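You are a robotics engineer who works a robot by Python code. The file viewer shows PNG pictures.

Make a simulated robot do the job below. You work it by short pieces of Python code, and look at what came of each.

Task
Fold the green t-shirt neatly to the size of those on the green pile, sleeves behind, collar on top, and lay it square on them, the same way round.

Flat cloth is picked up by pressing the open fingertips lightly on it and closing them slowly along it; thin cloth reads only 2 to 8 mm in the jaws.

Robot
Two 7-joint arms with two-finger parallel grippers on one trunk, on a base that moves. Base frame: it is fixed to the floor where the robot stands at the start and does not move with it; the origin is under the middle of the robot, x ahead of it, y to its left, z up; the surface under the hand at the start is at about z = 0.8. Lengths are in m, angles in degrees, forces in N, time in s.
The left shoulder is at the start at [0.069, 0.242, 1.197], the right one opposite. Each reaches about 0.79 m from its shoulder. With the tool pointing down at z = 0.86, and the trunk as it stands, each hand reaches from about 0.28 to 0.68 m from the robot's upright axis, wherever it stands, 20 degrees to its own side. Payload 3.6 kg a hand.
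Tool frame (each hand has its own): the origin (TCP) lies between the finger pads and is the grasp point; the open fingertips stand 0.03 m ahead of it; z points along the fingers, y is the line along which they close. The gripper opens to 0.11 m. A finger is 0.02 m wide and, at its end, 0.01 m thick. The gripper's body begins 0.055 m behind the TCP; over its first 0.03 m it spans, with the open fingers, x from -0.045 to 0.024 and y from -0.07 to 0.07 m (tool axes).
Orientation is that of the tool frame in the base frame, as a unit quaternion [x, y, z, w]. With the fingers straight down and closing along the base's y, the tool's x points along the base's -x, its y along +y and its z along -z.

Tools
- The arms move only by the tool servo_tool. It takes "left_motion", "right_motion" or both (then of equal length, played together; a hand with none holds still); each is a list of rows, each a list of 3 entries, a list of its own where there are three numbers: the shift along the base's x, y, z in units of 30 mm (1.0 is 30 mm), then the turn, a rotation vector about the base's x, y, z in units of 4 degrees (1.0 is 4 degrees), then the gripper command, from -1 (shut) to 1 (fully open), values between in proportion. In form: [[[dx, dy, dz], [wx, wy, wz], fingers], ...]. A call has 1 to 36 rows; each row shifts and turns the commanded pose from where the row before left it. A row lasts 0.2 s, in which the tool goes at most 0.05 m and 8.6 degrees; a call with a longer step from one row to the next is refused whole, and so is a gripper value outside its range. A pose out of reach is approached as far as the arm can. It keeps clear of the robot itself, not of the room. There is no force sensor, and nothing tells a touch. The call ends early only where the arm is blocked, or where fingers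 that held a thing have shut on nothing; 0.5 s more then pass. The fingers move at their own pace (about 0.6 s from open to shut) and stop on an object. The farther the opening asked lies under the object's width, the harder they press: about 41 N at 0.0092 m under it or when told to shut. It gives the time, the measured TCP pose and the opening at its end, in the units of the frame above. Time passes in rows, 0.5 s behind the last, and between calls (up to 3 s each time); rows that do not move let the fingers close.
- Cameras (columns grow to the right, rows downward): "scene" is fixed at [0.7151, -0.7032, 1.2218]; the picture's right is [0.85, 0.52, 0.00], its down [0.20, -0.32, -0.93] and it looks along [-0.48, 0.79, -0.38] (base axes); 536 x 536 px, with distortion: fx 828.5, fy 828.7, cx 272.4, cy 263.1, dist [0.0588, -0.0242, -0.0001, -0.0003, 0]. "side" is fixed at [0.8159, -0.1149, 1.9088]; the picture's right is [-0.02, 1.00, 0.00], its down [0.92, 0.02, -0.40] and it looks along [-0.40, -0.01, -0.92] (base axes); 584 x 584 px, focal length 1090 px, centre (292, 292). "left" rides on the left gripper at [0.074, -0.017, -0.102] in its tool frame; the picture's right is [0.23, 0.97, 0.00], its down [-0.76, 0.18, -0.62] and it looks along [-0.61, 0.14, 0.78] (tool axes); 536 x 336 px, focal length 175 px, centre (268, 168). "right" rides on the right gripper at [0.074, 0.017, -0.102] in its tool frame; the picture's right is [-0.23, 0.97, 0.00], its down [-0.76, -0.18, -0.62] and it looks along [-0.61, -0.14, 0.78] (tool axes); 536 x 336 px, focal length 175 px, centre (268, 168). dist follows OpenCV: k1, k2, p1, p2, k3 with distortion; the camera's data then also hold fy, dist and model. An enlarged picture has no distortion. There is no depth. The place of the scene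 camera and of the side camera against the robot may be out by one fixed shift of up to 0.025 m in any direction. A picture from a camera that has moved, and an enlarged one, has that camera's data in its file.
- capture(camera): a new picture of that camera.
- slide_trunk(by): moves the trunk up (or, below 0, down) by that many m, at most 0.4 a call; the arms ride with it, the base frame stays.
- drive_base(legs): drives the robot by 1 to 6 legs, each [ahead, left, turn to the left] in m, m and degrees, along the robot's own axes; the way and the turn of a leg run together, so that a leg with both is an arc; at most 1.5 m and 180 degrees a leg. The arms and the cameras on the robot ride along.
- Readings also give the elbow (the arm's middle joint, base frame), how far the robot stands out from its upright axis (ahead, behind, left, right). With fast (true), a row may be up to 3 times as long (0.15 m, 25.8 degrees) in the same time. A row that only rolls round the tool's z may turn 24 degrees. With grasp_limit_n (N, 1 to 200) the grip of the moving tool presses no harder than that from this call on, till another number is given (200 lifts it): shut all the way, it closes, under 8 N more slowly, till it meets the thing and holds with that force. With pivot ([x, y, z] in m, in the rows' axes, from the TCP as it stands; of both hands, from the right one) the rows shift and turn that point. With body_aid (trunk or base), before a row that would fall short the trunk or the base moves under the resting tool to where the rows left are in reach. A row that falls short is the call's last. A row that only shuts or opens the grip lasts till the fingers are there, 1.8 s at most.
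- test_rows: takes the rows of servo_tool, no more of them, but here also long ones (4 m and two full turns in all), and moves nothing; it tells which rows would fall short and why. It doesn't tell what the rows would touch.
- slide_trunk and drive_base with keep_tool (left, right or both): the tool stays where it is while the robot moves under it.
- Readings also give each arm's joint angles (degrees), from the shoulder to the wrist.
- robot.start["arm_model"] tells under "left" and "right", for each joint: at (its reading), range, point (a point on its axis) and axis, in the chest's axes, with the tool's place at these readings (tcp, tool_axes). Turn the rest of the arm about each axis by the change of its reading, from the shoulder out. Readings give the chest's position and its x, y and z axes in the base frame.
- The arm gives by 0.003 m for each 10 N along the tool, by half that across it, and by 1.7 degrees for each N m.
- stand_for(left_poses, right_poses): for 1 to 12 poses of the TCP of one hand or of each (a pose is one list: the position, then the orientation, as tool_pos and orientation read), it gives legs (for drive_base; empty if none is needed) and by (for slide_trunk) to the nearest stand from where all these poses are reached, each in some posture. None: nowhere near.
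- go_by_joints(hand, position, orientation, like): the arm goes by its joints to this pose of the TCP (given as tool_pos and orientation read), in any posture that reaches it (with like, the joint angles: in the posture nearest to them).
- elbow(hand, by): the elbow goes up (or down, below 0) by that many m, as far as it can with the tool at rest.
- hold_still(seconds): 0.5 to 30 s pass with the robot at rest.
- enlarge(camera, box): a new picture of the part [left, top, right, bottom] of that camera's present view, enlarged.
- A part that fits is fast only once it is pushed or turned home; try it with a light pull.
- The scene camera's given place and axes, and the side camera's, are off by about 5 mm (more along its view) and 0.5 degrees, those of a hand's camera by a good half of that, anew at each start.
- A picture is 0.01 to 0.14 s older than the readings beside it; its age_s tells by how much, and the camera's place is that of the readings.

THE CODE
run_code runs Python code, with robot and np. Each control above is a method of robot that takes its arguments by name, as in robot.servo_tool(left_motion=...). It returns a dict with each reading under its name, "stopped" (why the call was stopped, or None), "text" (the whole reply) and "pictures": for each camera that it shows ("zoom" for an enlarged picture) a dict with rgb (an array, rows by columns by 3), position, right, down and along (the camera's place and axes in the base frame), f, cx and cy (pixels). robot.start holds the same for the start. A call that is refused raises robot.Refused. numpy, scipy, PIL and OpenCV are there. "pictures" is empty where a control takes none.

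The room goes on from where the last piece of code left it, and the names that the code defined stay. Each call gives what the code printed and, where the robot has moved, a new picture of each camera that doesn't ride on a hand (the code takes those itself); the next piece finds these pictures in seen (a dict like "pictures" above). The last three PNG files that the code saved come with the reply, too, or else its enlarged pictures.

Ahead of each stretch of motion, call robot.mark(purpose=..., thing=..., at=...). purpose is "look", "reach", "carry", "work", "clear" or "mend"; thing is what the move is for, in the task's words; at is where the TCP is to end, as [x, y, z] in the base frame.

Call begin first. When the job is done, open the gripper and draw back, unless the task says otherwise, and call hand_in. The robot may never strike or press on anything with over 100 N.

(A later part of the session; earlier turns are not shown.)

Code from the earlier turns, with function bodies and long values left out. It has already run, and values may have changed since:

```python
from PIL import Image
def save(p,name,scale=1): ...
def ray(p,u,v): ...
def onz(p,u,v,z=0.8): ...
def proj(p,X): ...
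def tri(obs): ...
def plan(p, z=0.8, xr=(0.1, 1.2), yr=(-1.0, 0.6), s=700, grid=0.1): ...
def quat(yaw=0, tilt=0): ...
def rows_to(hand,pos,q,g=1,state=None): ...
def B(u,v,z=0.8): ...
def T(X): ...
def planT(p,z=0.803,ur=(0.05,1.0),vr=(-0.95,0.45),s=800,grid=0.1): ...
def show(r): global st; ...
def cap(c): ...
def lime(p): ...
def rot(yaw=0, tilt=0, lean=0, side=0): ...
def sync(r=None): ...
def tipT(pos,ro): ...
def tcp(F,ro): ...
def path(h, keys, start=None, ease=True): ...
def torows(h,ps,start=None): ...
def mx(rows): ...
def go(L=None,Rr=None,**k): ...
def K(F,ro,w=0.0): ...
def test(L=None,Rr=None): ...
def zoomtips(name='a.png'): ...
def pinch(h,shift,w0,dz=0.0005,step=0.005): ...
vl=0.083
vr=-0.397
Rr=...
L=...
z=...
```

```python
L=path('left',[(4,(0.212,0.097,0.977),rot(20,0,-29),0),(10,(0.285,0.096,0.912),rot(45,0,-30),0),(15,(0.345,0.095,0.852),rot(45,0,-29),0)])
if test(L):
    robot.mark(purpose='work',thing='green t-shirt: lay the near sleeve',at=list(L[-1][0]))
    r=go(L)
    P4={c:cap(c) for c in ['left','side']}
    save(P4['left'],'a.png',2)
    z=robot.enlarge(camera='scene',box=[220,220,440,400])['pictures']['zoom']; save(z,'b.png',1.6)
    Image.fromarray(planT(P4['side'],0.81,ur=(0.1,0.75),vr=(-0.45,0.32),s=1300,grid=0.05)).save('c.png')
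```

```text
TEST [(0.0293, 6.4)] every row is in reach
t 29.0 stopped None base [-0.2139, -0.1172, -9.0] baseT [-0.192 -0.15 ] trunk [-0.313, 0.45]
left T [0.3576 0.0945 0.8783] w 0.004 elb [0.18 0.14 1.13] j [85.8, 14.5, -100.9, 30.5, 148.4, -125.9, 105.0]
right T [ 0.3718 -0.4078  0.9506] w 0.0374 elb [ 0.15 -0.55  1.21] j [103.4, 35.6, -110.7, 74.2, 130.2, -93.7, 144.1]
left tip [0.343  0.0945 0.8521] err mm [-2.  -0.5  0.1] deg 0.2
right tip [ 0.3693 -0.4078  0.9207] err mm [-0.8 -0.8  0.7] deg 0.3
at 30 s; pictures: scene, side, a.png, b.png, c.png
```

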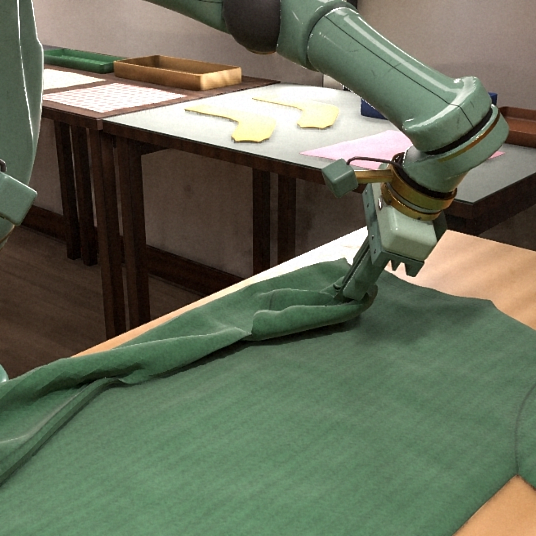

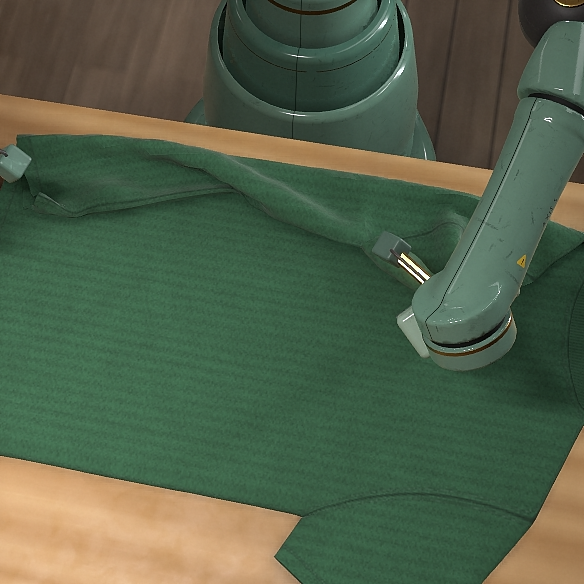

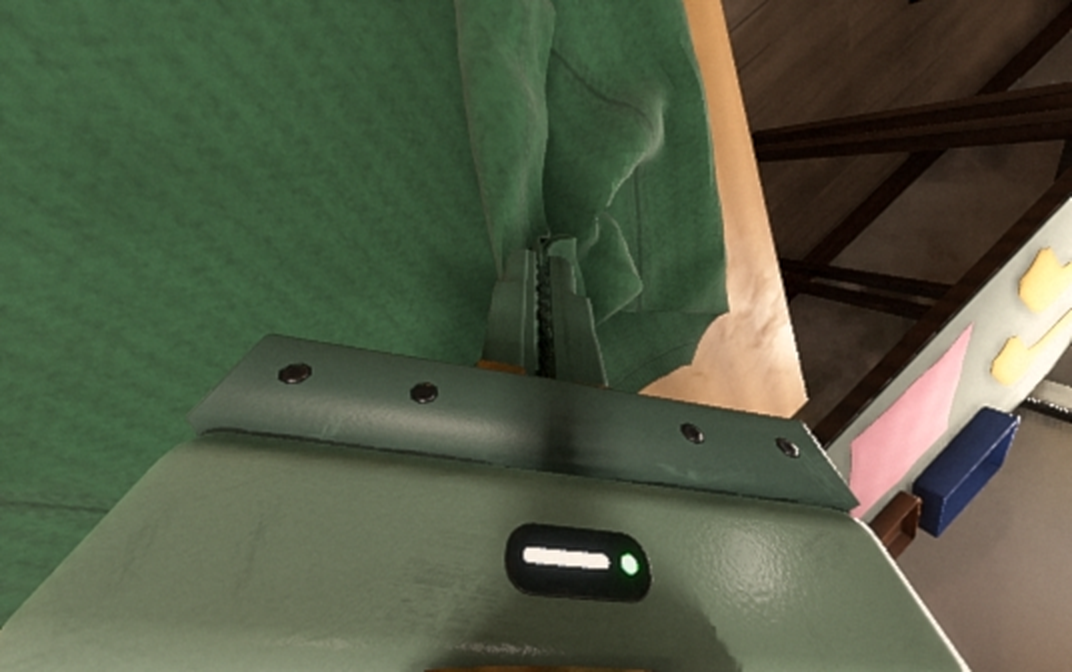

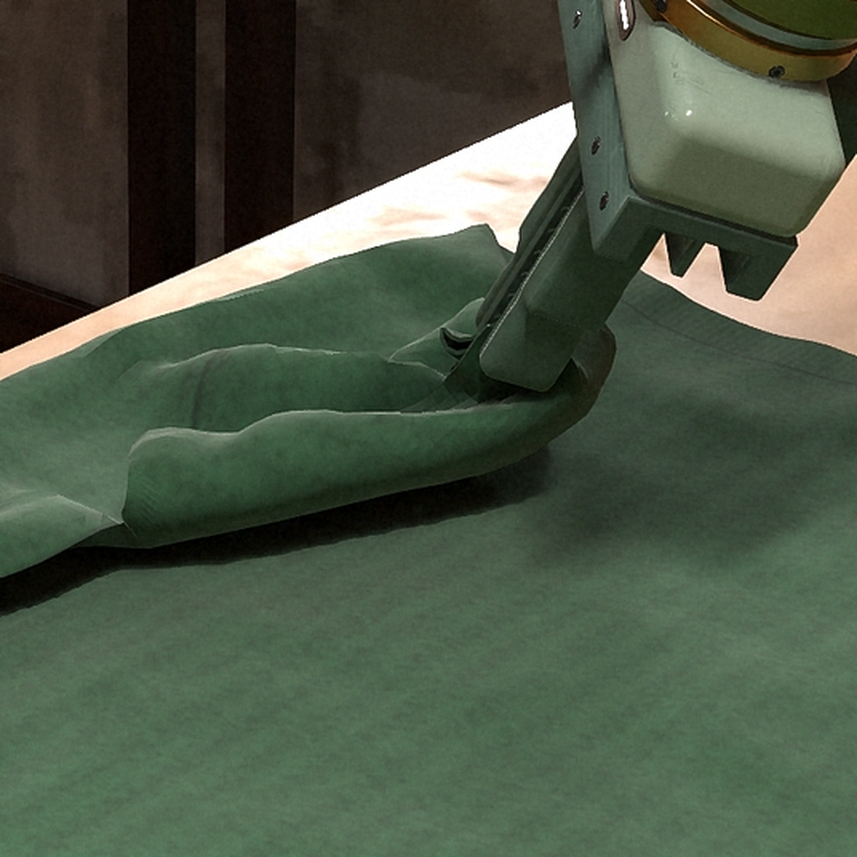

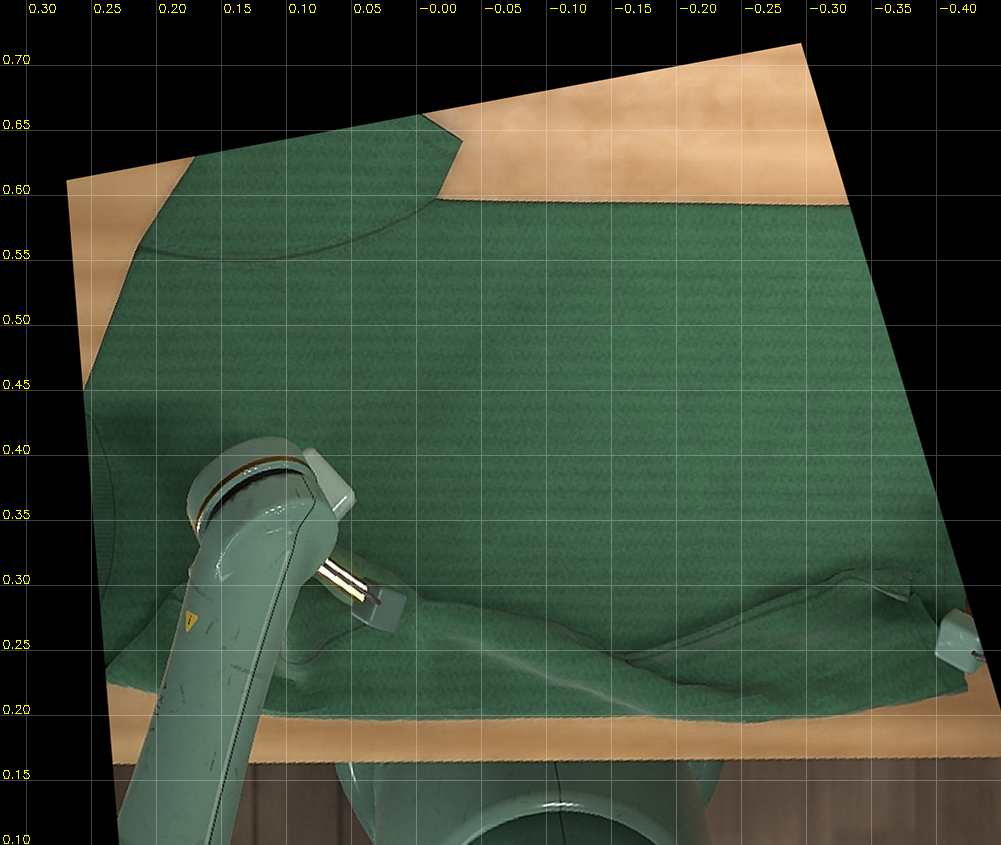

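```python
L=path('left',[(7,(0.358,0.097,0.862),rot(5,0,-25),0),(14,(0.381,0.098,0.838),rot(-35,0,-20),0)])
if test(L):
    robot.mark(purpose='mend',thing='green t-shirt: near sleeve',at=list(L[-1][0]))
    r=go(L)
    P4={c:cap(c) for c in ['left','side']}
    save(P4['left'],'a.png',2)
    z=robot.enlarge(camera='scene',box=[0,220,440,500])['pictures']['zoom']; save(z,'b.png',1.8)
    Image.fromarray(planT(P4['side'],0.81,ur=(0.1,0.75),vr=(-0.45,0.32),s=1300,grid=0.05)).save('c.png')
```

```text
TEST [(0.0058, 8.8)] every row is in reach
Traceback (most recent call last):
  File "code24", line 5, in <module>
    r=go(L)
  File "code9", line 40, in go
    r=robot.servo_tool(**kw,**k)
Refused: row 7 steps farther than a row can; nothing moved
at 30 s; pictures: scene, side
```

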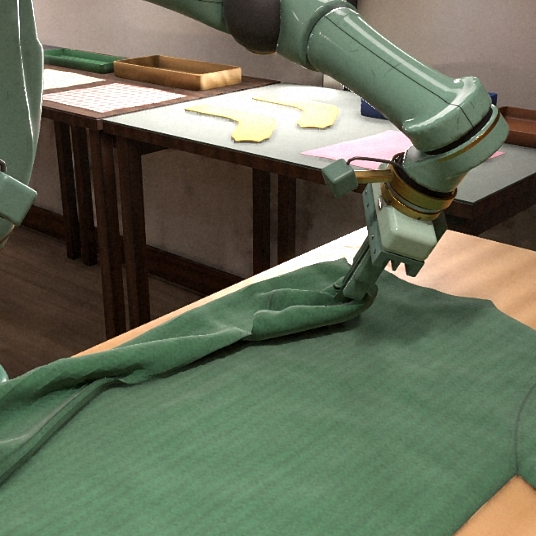

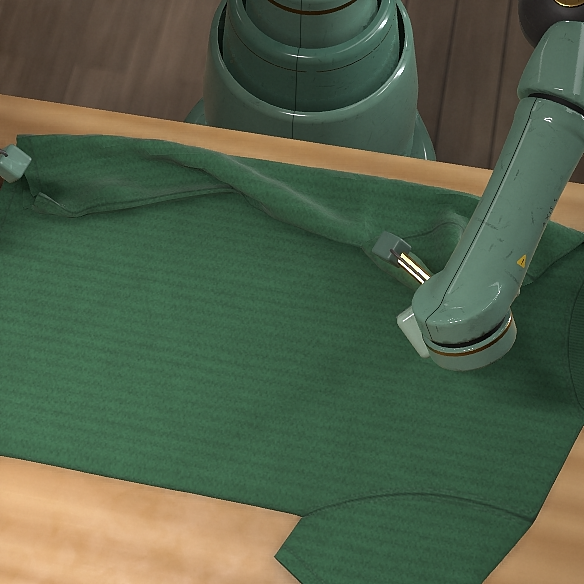

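```python
L=path('left',[(6,(0.358,0.097,0.862),rot(5,0,-25),0),(12,(0.381,0.098,0.838),rot(-35,0,-20),0)],ease=False)
if test(L):
    robot.mark(purpose='mend',thing='green t-shirt: near sleeve',at=list(L[-1][0]))
    r=go(L)
    P4={c:cap(c) for c in ['left','side']}
    save(P4['left'],'a.png',2)
    z=robot.enlarge(camera='scene',box=[0,220,440,500])['pictures']['zoom']; save(z,'b.png',1.8)
    Image.fromarray(planT(P4['side'],0.81,ur=(0.1,0.75),vr=(-0.45,0.32),s=1300,grid=0.05)).save('c.png')
```

```text
TEST [(0.0076, 6.7)] every row is in reach
t 32.6 stopped None base [-0.2139, -0.1172, -9.0] baseT [-0.192 -0.15 ] trunk [-0.313, 0.45]
left T [0.3892 0.0975 0.8664] w 0.004 elb [0.17 0.13 1.11] j [80.8, 12.9, -79.1, 26.3, 121.9, -120.5, 19.0]
right T [ 0.3719 -0.4081  0.9504] w 0.0374 elb [ 0.15 -0.55  1.21] j [103.3, 35.5, -110.7, 74.1, 130.1, -93.6, 144.0]
left tip [0.3791 0.0976 0.8382] err mm [-2.  -0.5  0.2] deg 0.3
right tip [ 0.3694 -0.4082  0.9205] err mm [-0.7 -1.1  0.5] deg 0.3
at 33 s; pictures: scene, side, a.png, b.png, c.png
```

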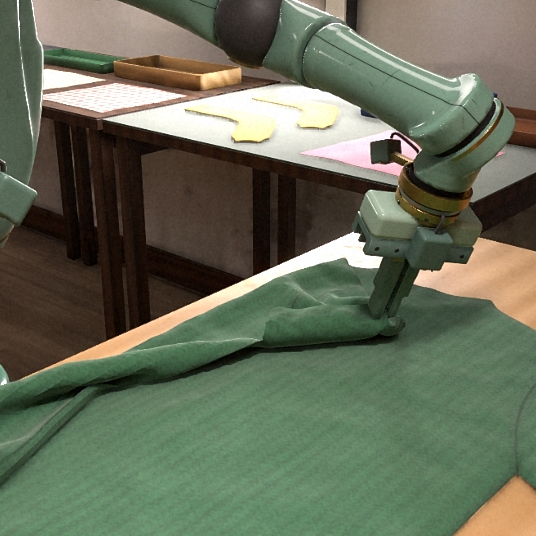

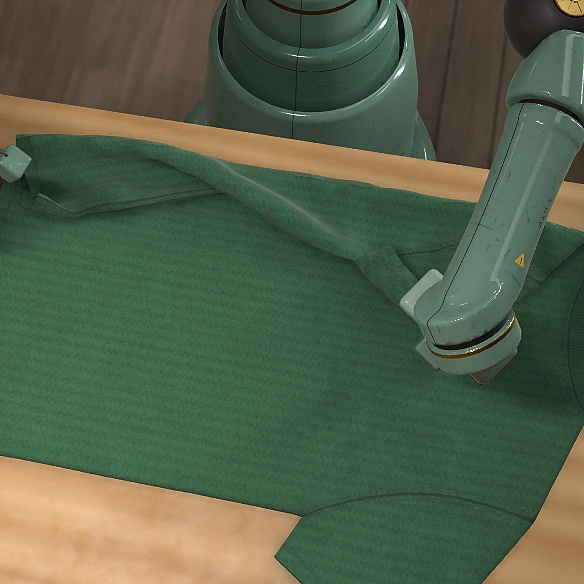

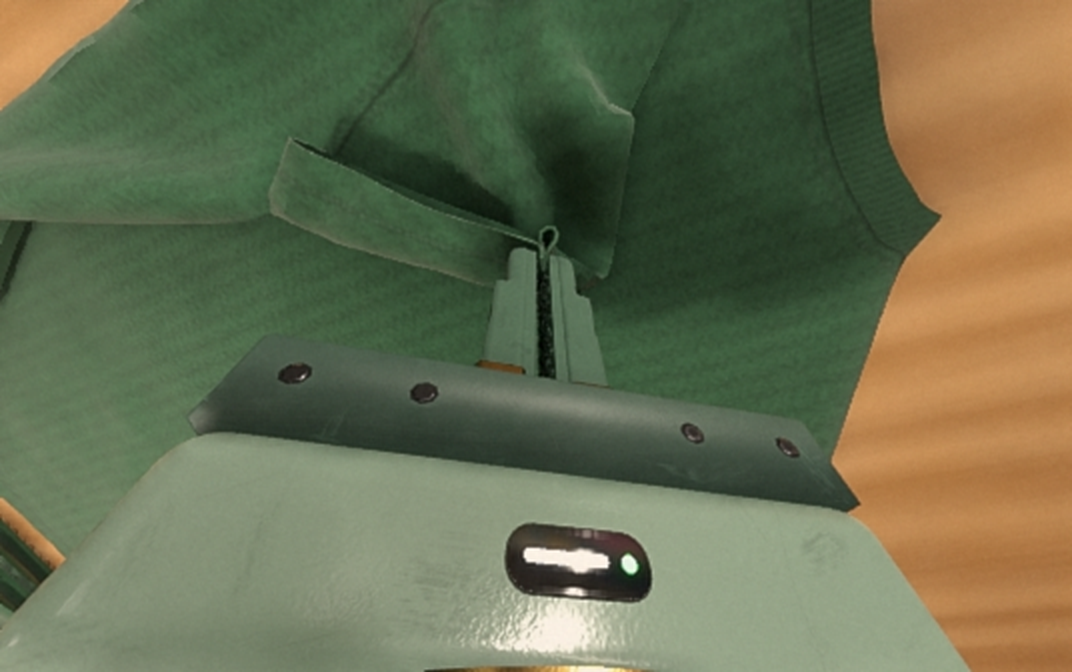

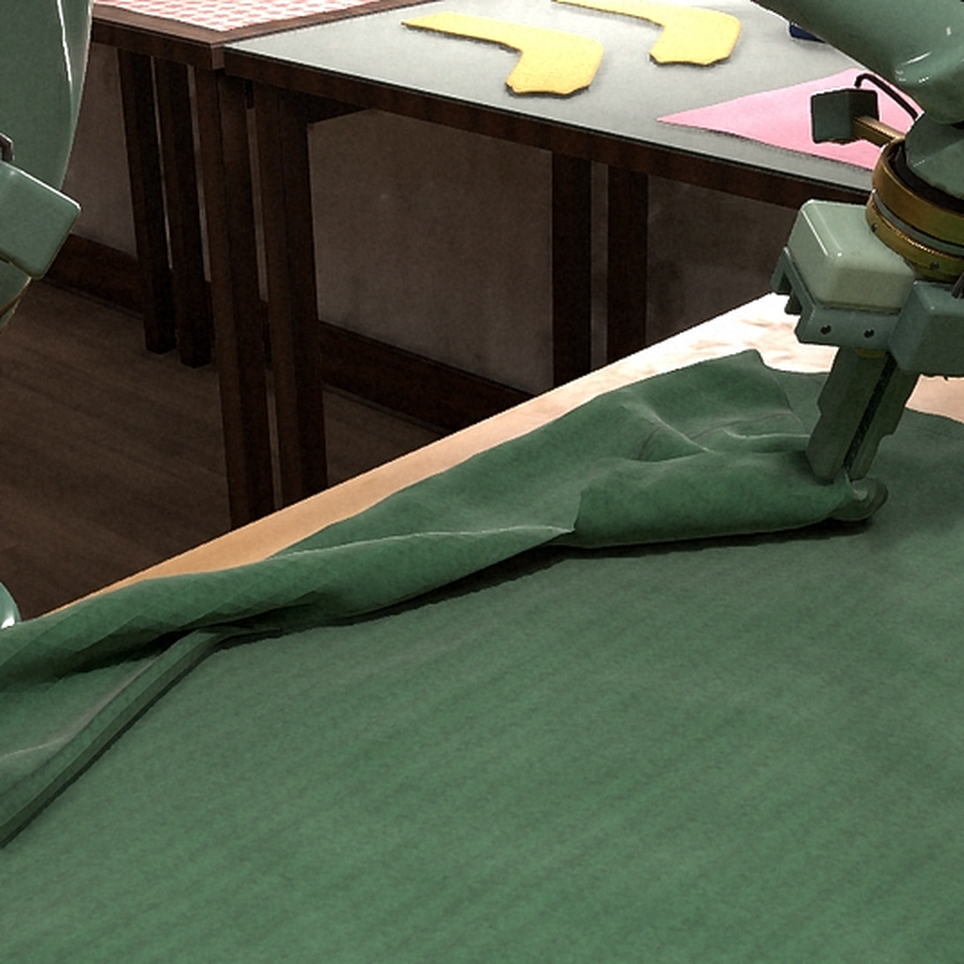

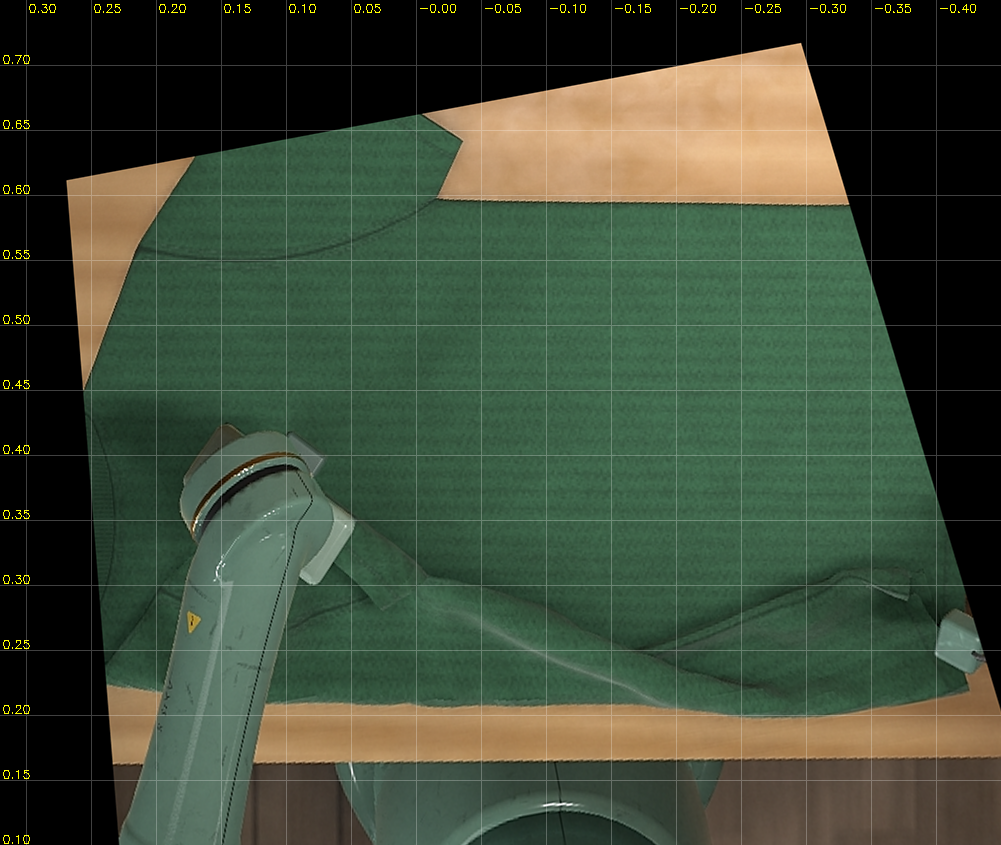

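```python
Zr=robot.enlarge(camera='right',box=[100,0,300,130])['pictures']['zoom']; save(Zr,'a.png',2)
Zs=robot.enlarge(camera='side',box=[0,110,260,260])['pictures']['zoom']; save(Zs,'b.png',1.8)
kw=dict(ur=(0.17,0.37),vr=(-0.46,-0.12),s=2800,grid=0.02)
Image.fromarray(np.vstack([planT(Zr,0.81,**kw),planT(Zs,0.81,**kw)])).save('c.png')
```

```text
at 33 s; pictures: a.png, b.png, c.png
```

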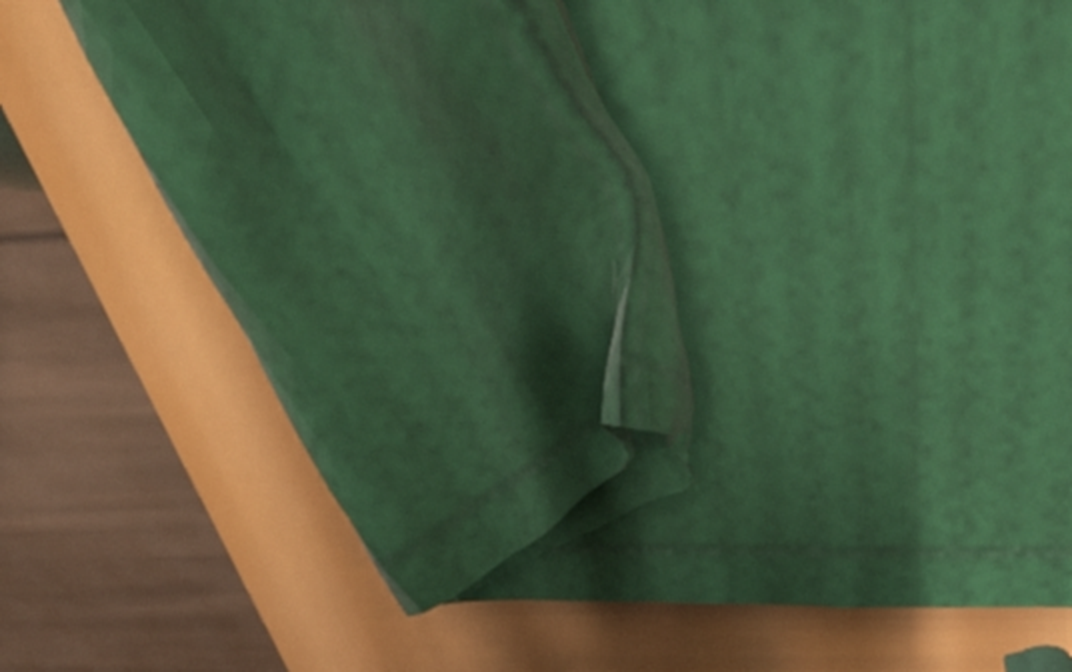

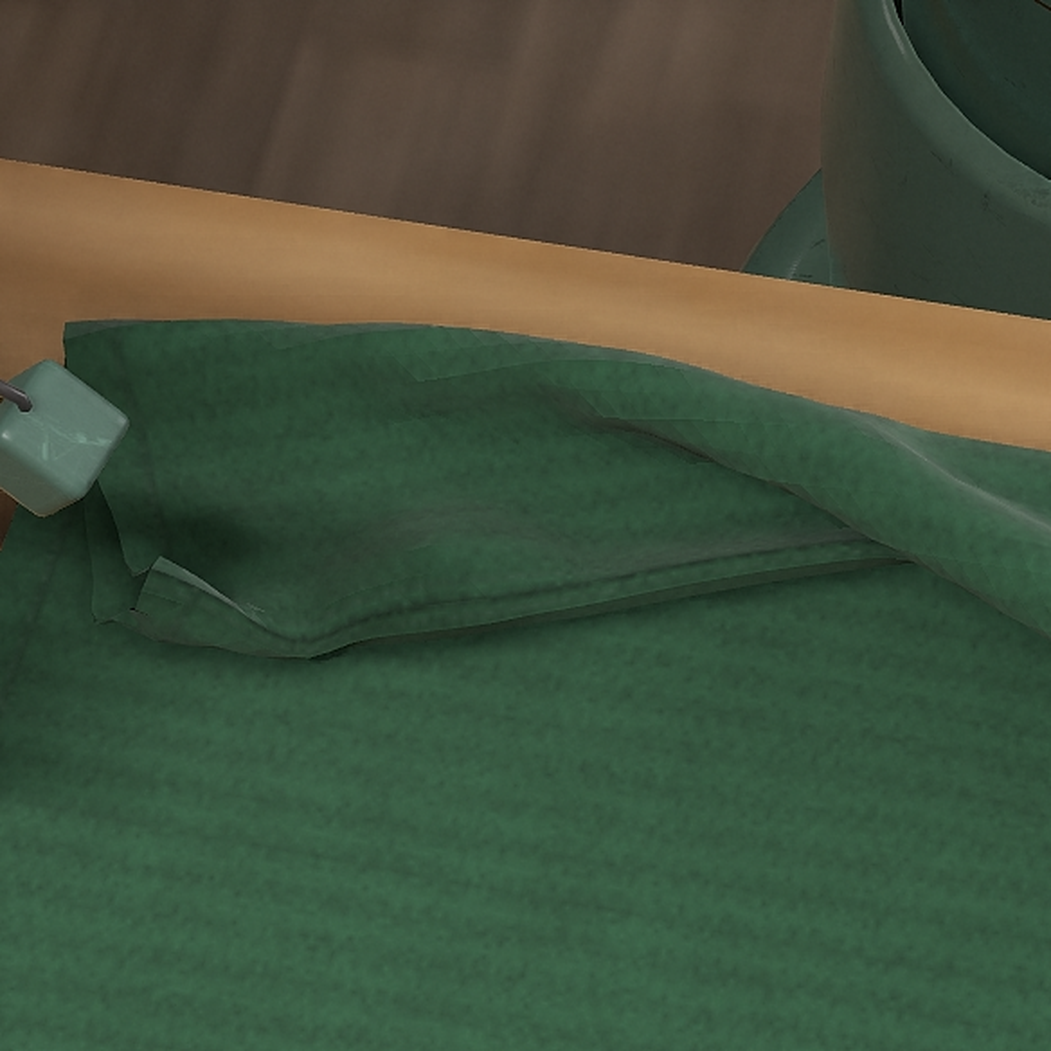

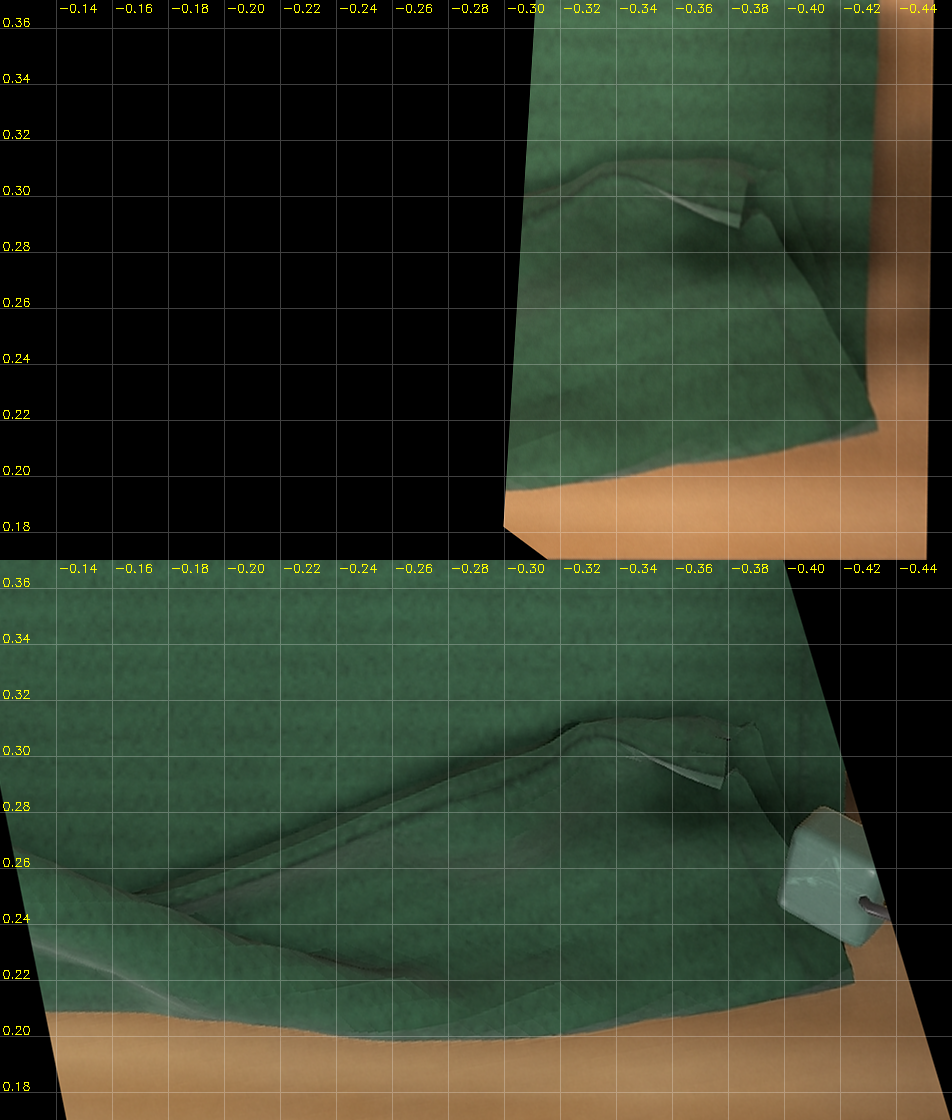

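```python
Rr=path('right',[(5,(0.306,-0.375,0.835),rot(-90),0.042),(9,(0.303,-0.373,0.8065),rot(-90),0.042)])
if test(None,Rr):
    robot.mark(purpose='mend',thing='green t-shirt: near hem corner',at=list(Rr[-1][0]))
    r=go(None,Rr)
    z=robot.enlarge(camera='right',box=[188,70,348,180])['pictures']['zoom']; save(z,'a.png',2)
```

```text
TEST [(0.0297, 3.2)] every row is in reach
t 35.6 stopped None base [-0.2139, -0.1172, -9.0] baseT [-0.192 -0.15 ] trunk [-0.313, 0.45]
left T [0.3896 0.0977 0.8669] w 0.004 elb [0.17 0.13 1.11] j [80.9, 12.5, -79.1, 25.6, 121.9, -120.5, 18.8]
right T [ 0.3022 -0.3736  0.8367] w 0.0403 elb [ 0.14 -0.56  1.17] j [93.8, 38.5, -116.1, 92.0, 105.4, -72.6, 165.7]
left tip [0.3794 0.0978 0.8387] err mm [-1.7 -0.3  0.7] deg 0.3
right tip [ 0.3022 -0.3737  0.8067] err mm [-0.8 -0.6  0.2] deg 0.2
at 36 s; pictures: scene, side, a.png
```

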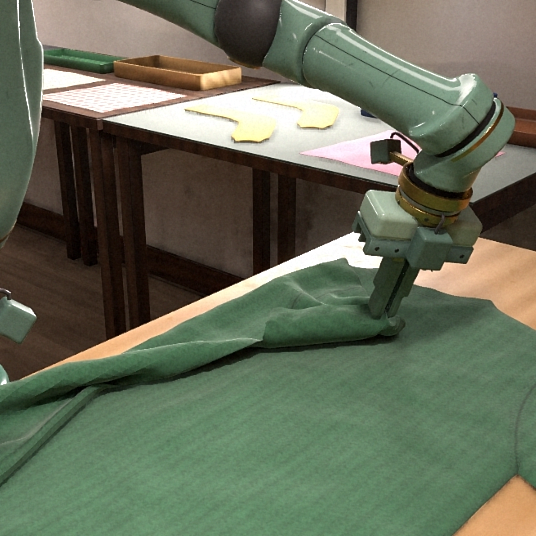

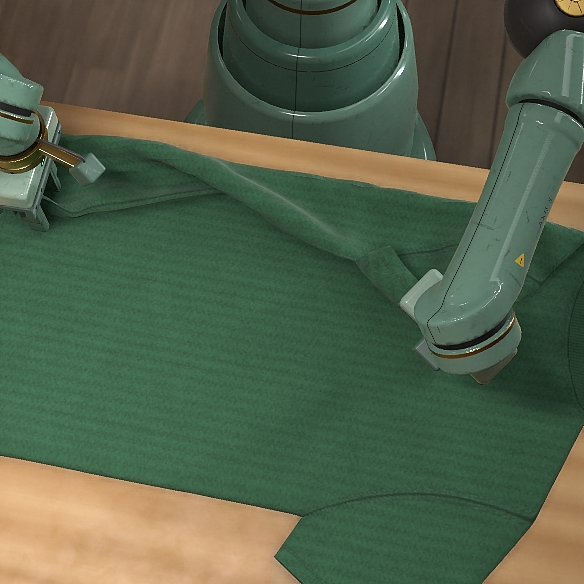

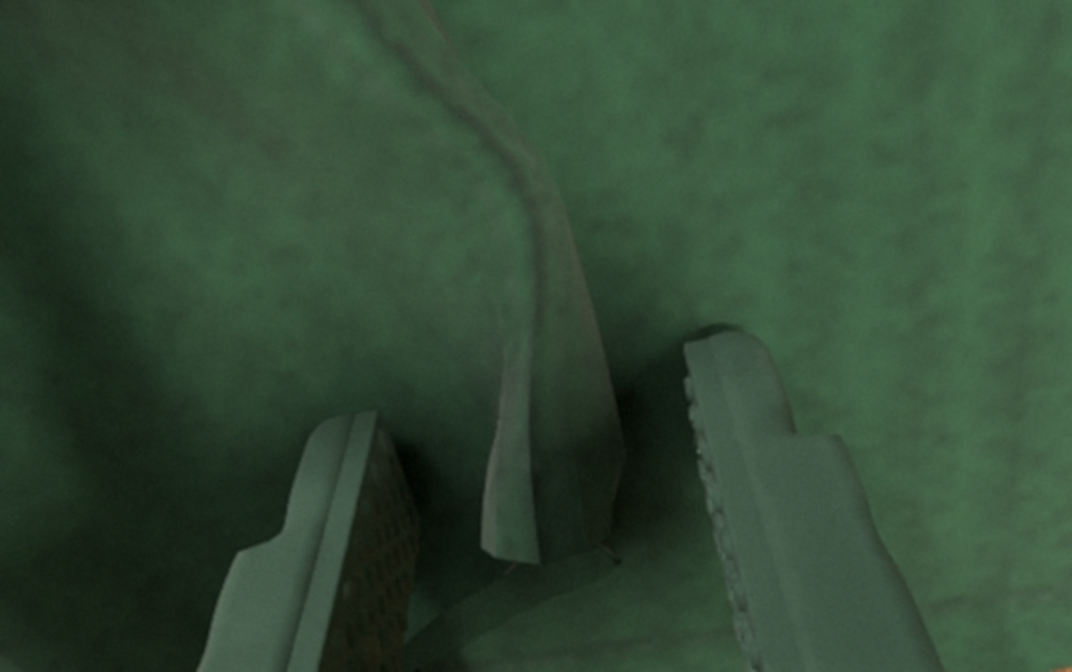

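```python
Rr=pinch('right',np.array([0.001,0]),0.042,dz=0.0,step=0.006)
Rr+=path('right',[(3,(0.30,-0.385,0.828),rot(-90),0)],start=Rr[-1])
robot.mark(purpose='mend',thing='green t-shirt: near hem corner',at=list(Rr[-1][0]))
r=go(None,Rr)
z=robot.enlarge(camera='right',box=[168,50,368,190])['pictures']['zoom']; save(z,'a.png',2)
Zs=robot.enlarge(camera='side',box=[0,110,260,260])['pictures']['zoom']; save(Zs,'b.png',1.5)
```

```text
t 38.8 stopped None base [-0.2139, -0.1172, -9.0] baseT [-0.192 -0.15 ] trunk [-0.313, 0.45]
left T [0.3896 0.0977 0.8668] w 0.004 elb [0.17 0.13 1.11] j [80.9, 12.5, -79.1, 25.6, 121.9, -120.5, 18.7]
right T [ 0.2995 -0.3858  0.8585] w 0.0029 elb [ 0.13 -0.58  1.18] j [96.5, 41.4, -115.8, 94.8, 107.7, -75.0, 165.4]
left tip [0.3794 0.0978 0.8386] err mm [-1.7 -0.3  0.6] deg 0.3
right tip [ 0.2994 -0.3858  0.8285] err mm [-0.5 -0.8  0.5] deg 0.3
at 39 s; pictures: scene, side, a.png, b.png
```

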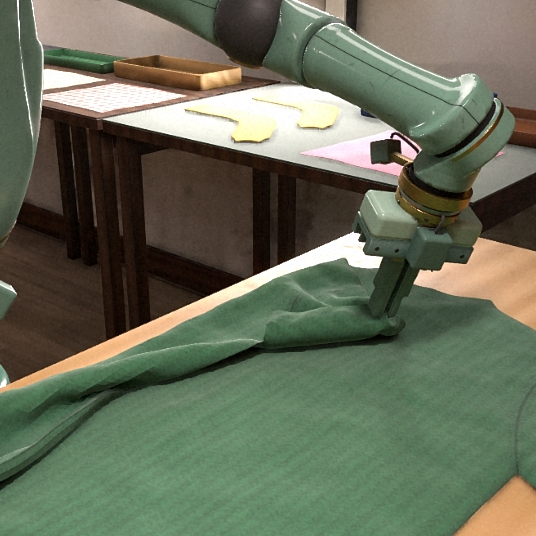

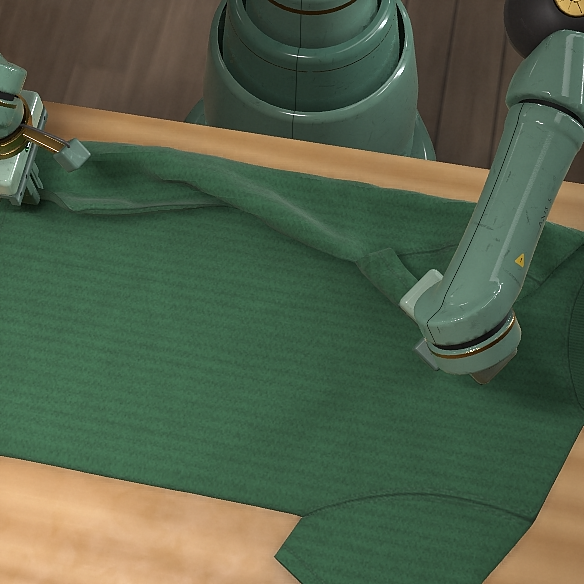

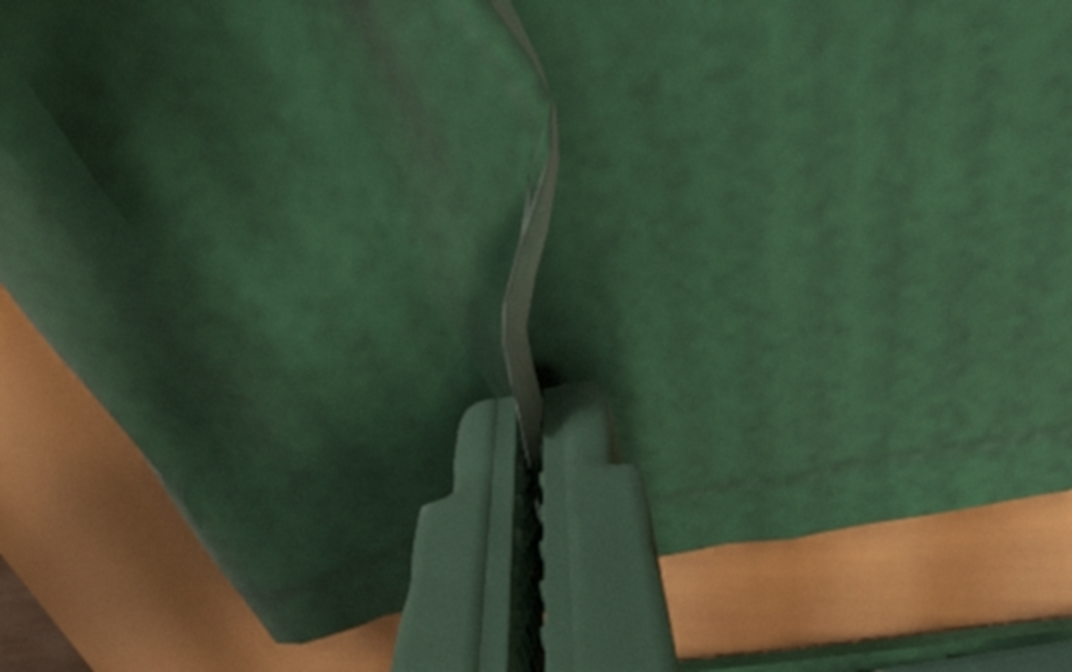

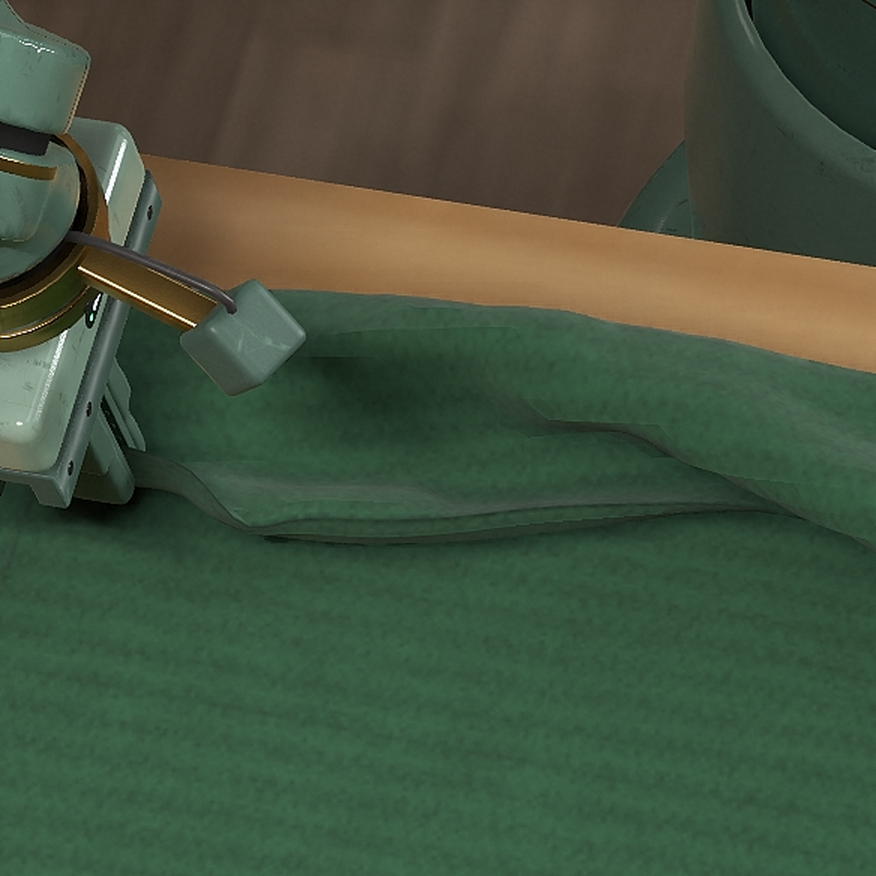

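```python
Rr=path('right',[(4,(0.277,-0.405,0.84),rot(-90,lean=-8),0),(9,(0.272,-0.424,0.836),rot(-90,lean=-18),0)])
if test(None,Rr):
    robot.mark(purpose='mend',thing='green t-shirt: pull the near side seam straight',at=list(Rr[-1][0]))
    r=go(None,Rr)
    z=robot.enlarge(camera='right',box=[100,0,368,190])['pictures']['zoom']; save(z,'a.png',2)
    z=robot.enlarge(camera='scene',box=[0,220,440,500])['pictures']['zoom']; save(z,'b.png',1.8)
    Image.fromarray(planT(cap('side'),0.81,ur=(0.1,0.5),vr=(-0.45,0.32),s=1400,grid=0.05)).save('c.png')
```

```text
TEST [(0.009, 3.1)] every row is in reach
t 41.3 stopped None base [-0.2139, -0.1172, -9.0] baseT [-0.192 -0.15 ] trunk [-0.313, 0.45]
left T [0.3897 0.0977 0.8668] w 0.004 elb [0.17 0.13 1.11] j [80.9, 12.9, -79.1, 26.5, 122.1, -120.8, 19.4]
right T [ 0.2812 -0.4244  0.8654] w 0.0029 elb [ 0.13 -0.57  1.18] j [97.5, 40.4, -118.0, 83.1, 132.4, -90.2, 154.1]
left tip [0.3795 0.0977 0.8386] err mm [-1.6 -0.3  0.6] deg 0.3
right tip [ 0.2719 -0.4244  0.8369] err mm [-0.1 -0.4  0.9] deg 0.1
at 42 s; pictures: scene, side, a.png, b.png, c.png
```

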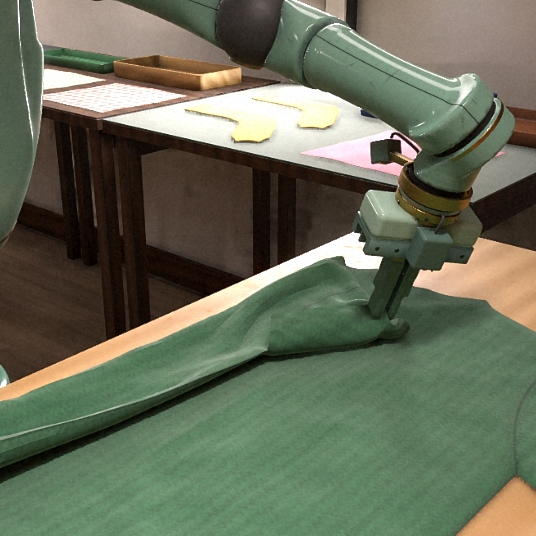

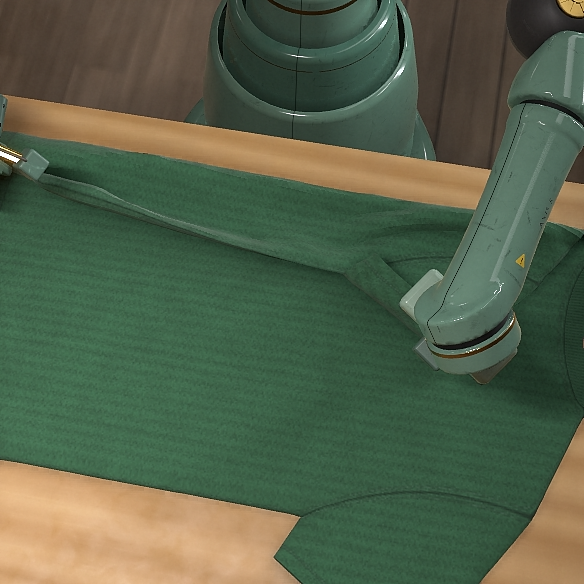

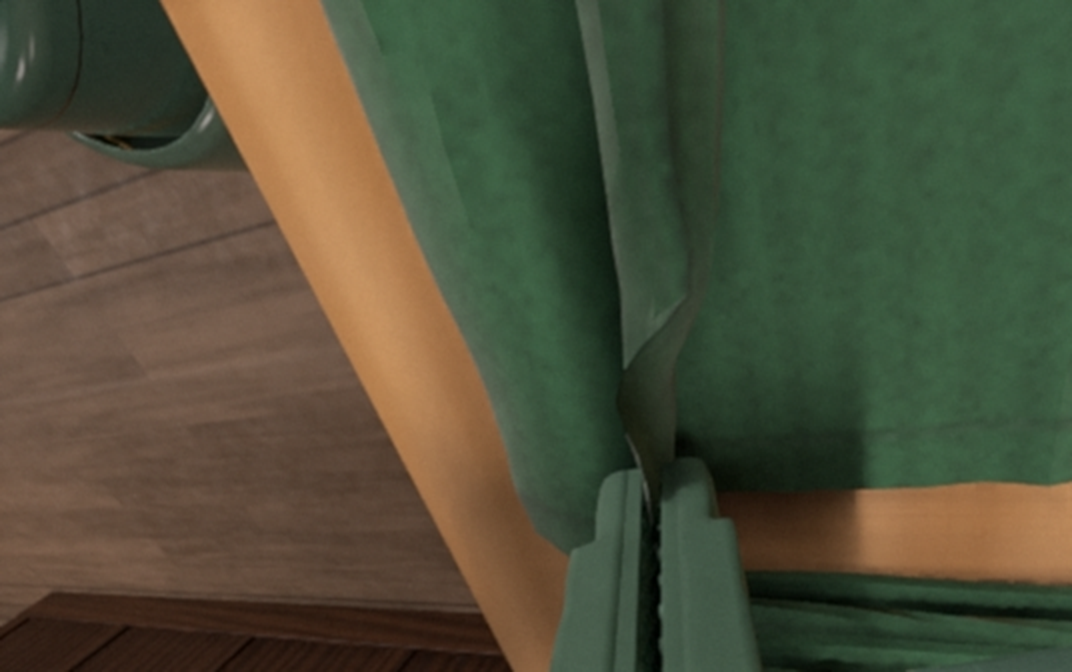

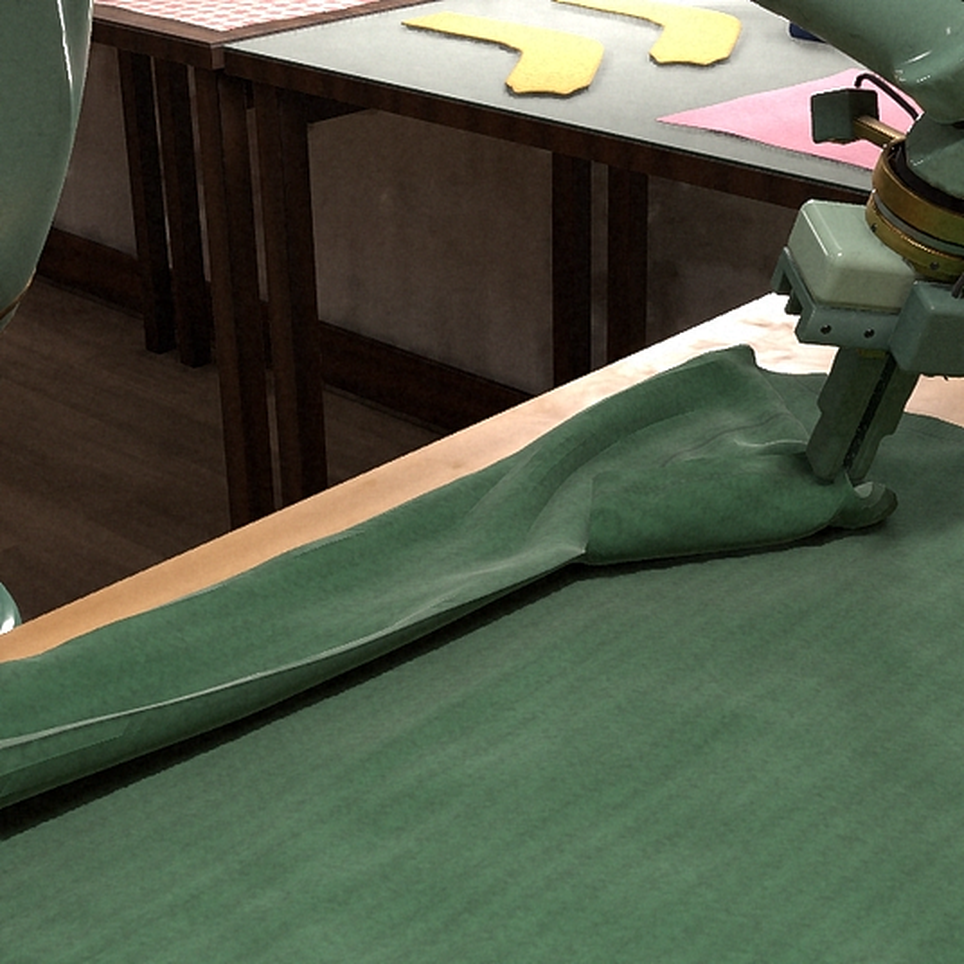

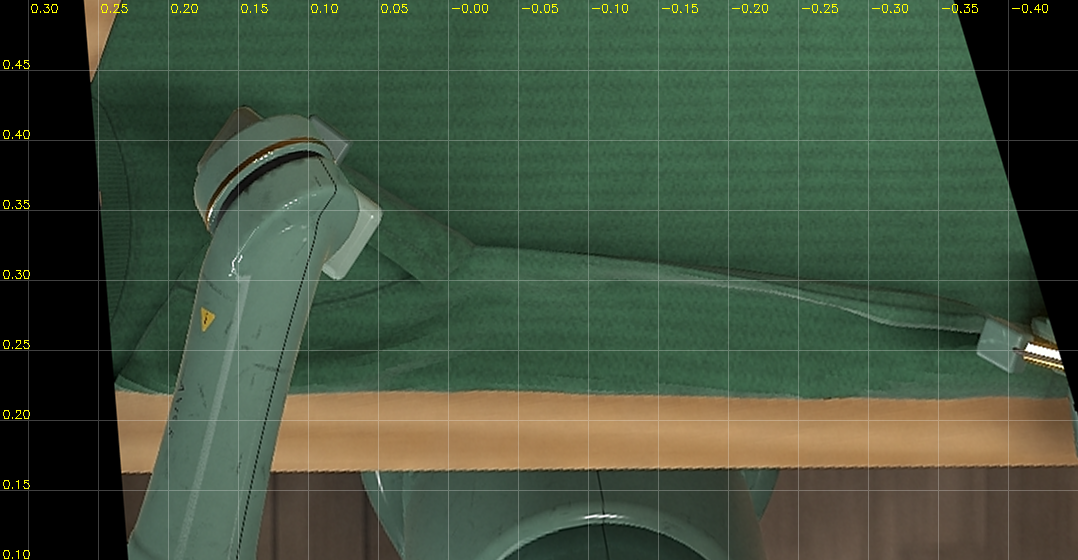

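```python
Rr=path('right',[(6,(0.303,-0.418,0.818),rot(-90,lean=-38),0)])
Rr+=path('right',[(2,(0.306,-0.418,0.820),rot(-90,lean=-38),0.02),(5,(0.345,-0.418,0.84),rot(-88,lean=-30),0.025),(9,(0.39,-0.42,0.90),rot(-75,lean=-10),0.036)],start=Rr[-1],ease=False)
L=path('left',[(6,(0.39,0.098,0.826),rot(-35,0,-17),0)])
L+=path('left',[(2,(0.391,0.098,0.828),rot(-35,0,-17),0.03),(5,(0.405,0.098,0.85),rot(-33,0,-10),0.035),(9,(0.40,0.098,0.90),rot(-30,0,0),0.035)],start=L[-1],ease=False)
if test(L,Rr):
    robot.mark(purpose='clear',thing='green t-shirt: near side',at=list(L[-1][0]))
    r=go(L,Rr)
    save(cap('left'),'a.png',2)
    z=robot.enlarge(camera='scene',box=[220,220,440,400])['pictures']['zoom']; save(z,'b.png',1.6)
    Image.fromarray(planT(cap('side'),0.81,ur=(0.1,0.7),vr=(-0.45,0.32),s=1400,grid=0.05)).save('c.png')
```

```text
TEST [(0.0154, 2.6), (0.021, 6.0)] every row is in reach
t 45.5 stopped None base [-0.2139, -0.1172, -9.0] baseT [-0.192 -0.15 ] trunk [-0.313, 0.45]
left T [0.3987 0.0977 0.9306] w 0.036 elb [0.15 0.24 1.14] j [85.7, 33.2, -82.7, 68.7, 113.5, -104.9, 38.1]
right T [ 0.3949 -0.4202  0.9304] w 0.0364 elb [ 0.16 -0.52  1.16] j [91.4, 29.8, -93.7, 55.9, 129.0, -109.7, 136.5]
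left tip [0.3987 0.0976 0.9006] err mm [-1.3 -0.3  0.6] deg 0.1
right tip [ 0.3896 -0.4201  0.9009] err mm [-0.4 -0.2  0.9] deg 0.1
at 46 s; pictures: scene, side, a.png, b.png, c.png
```

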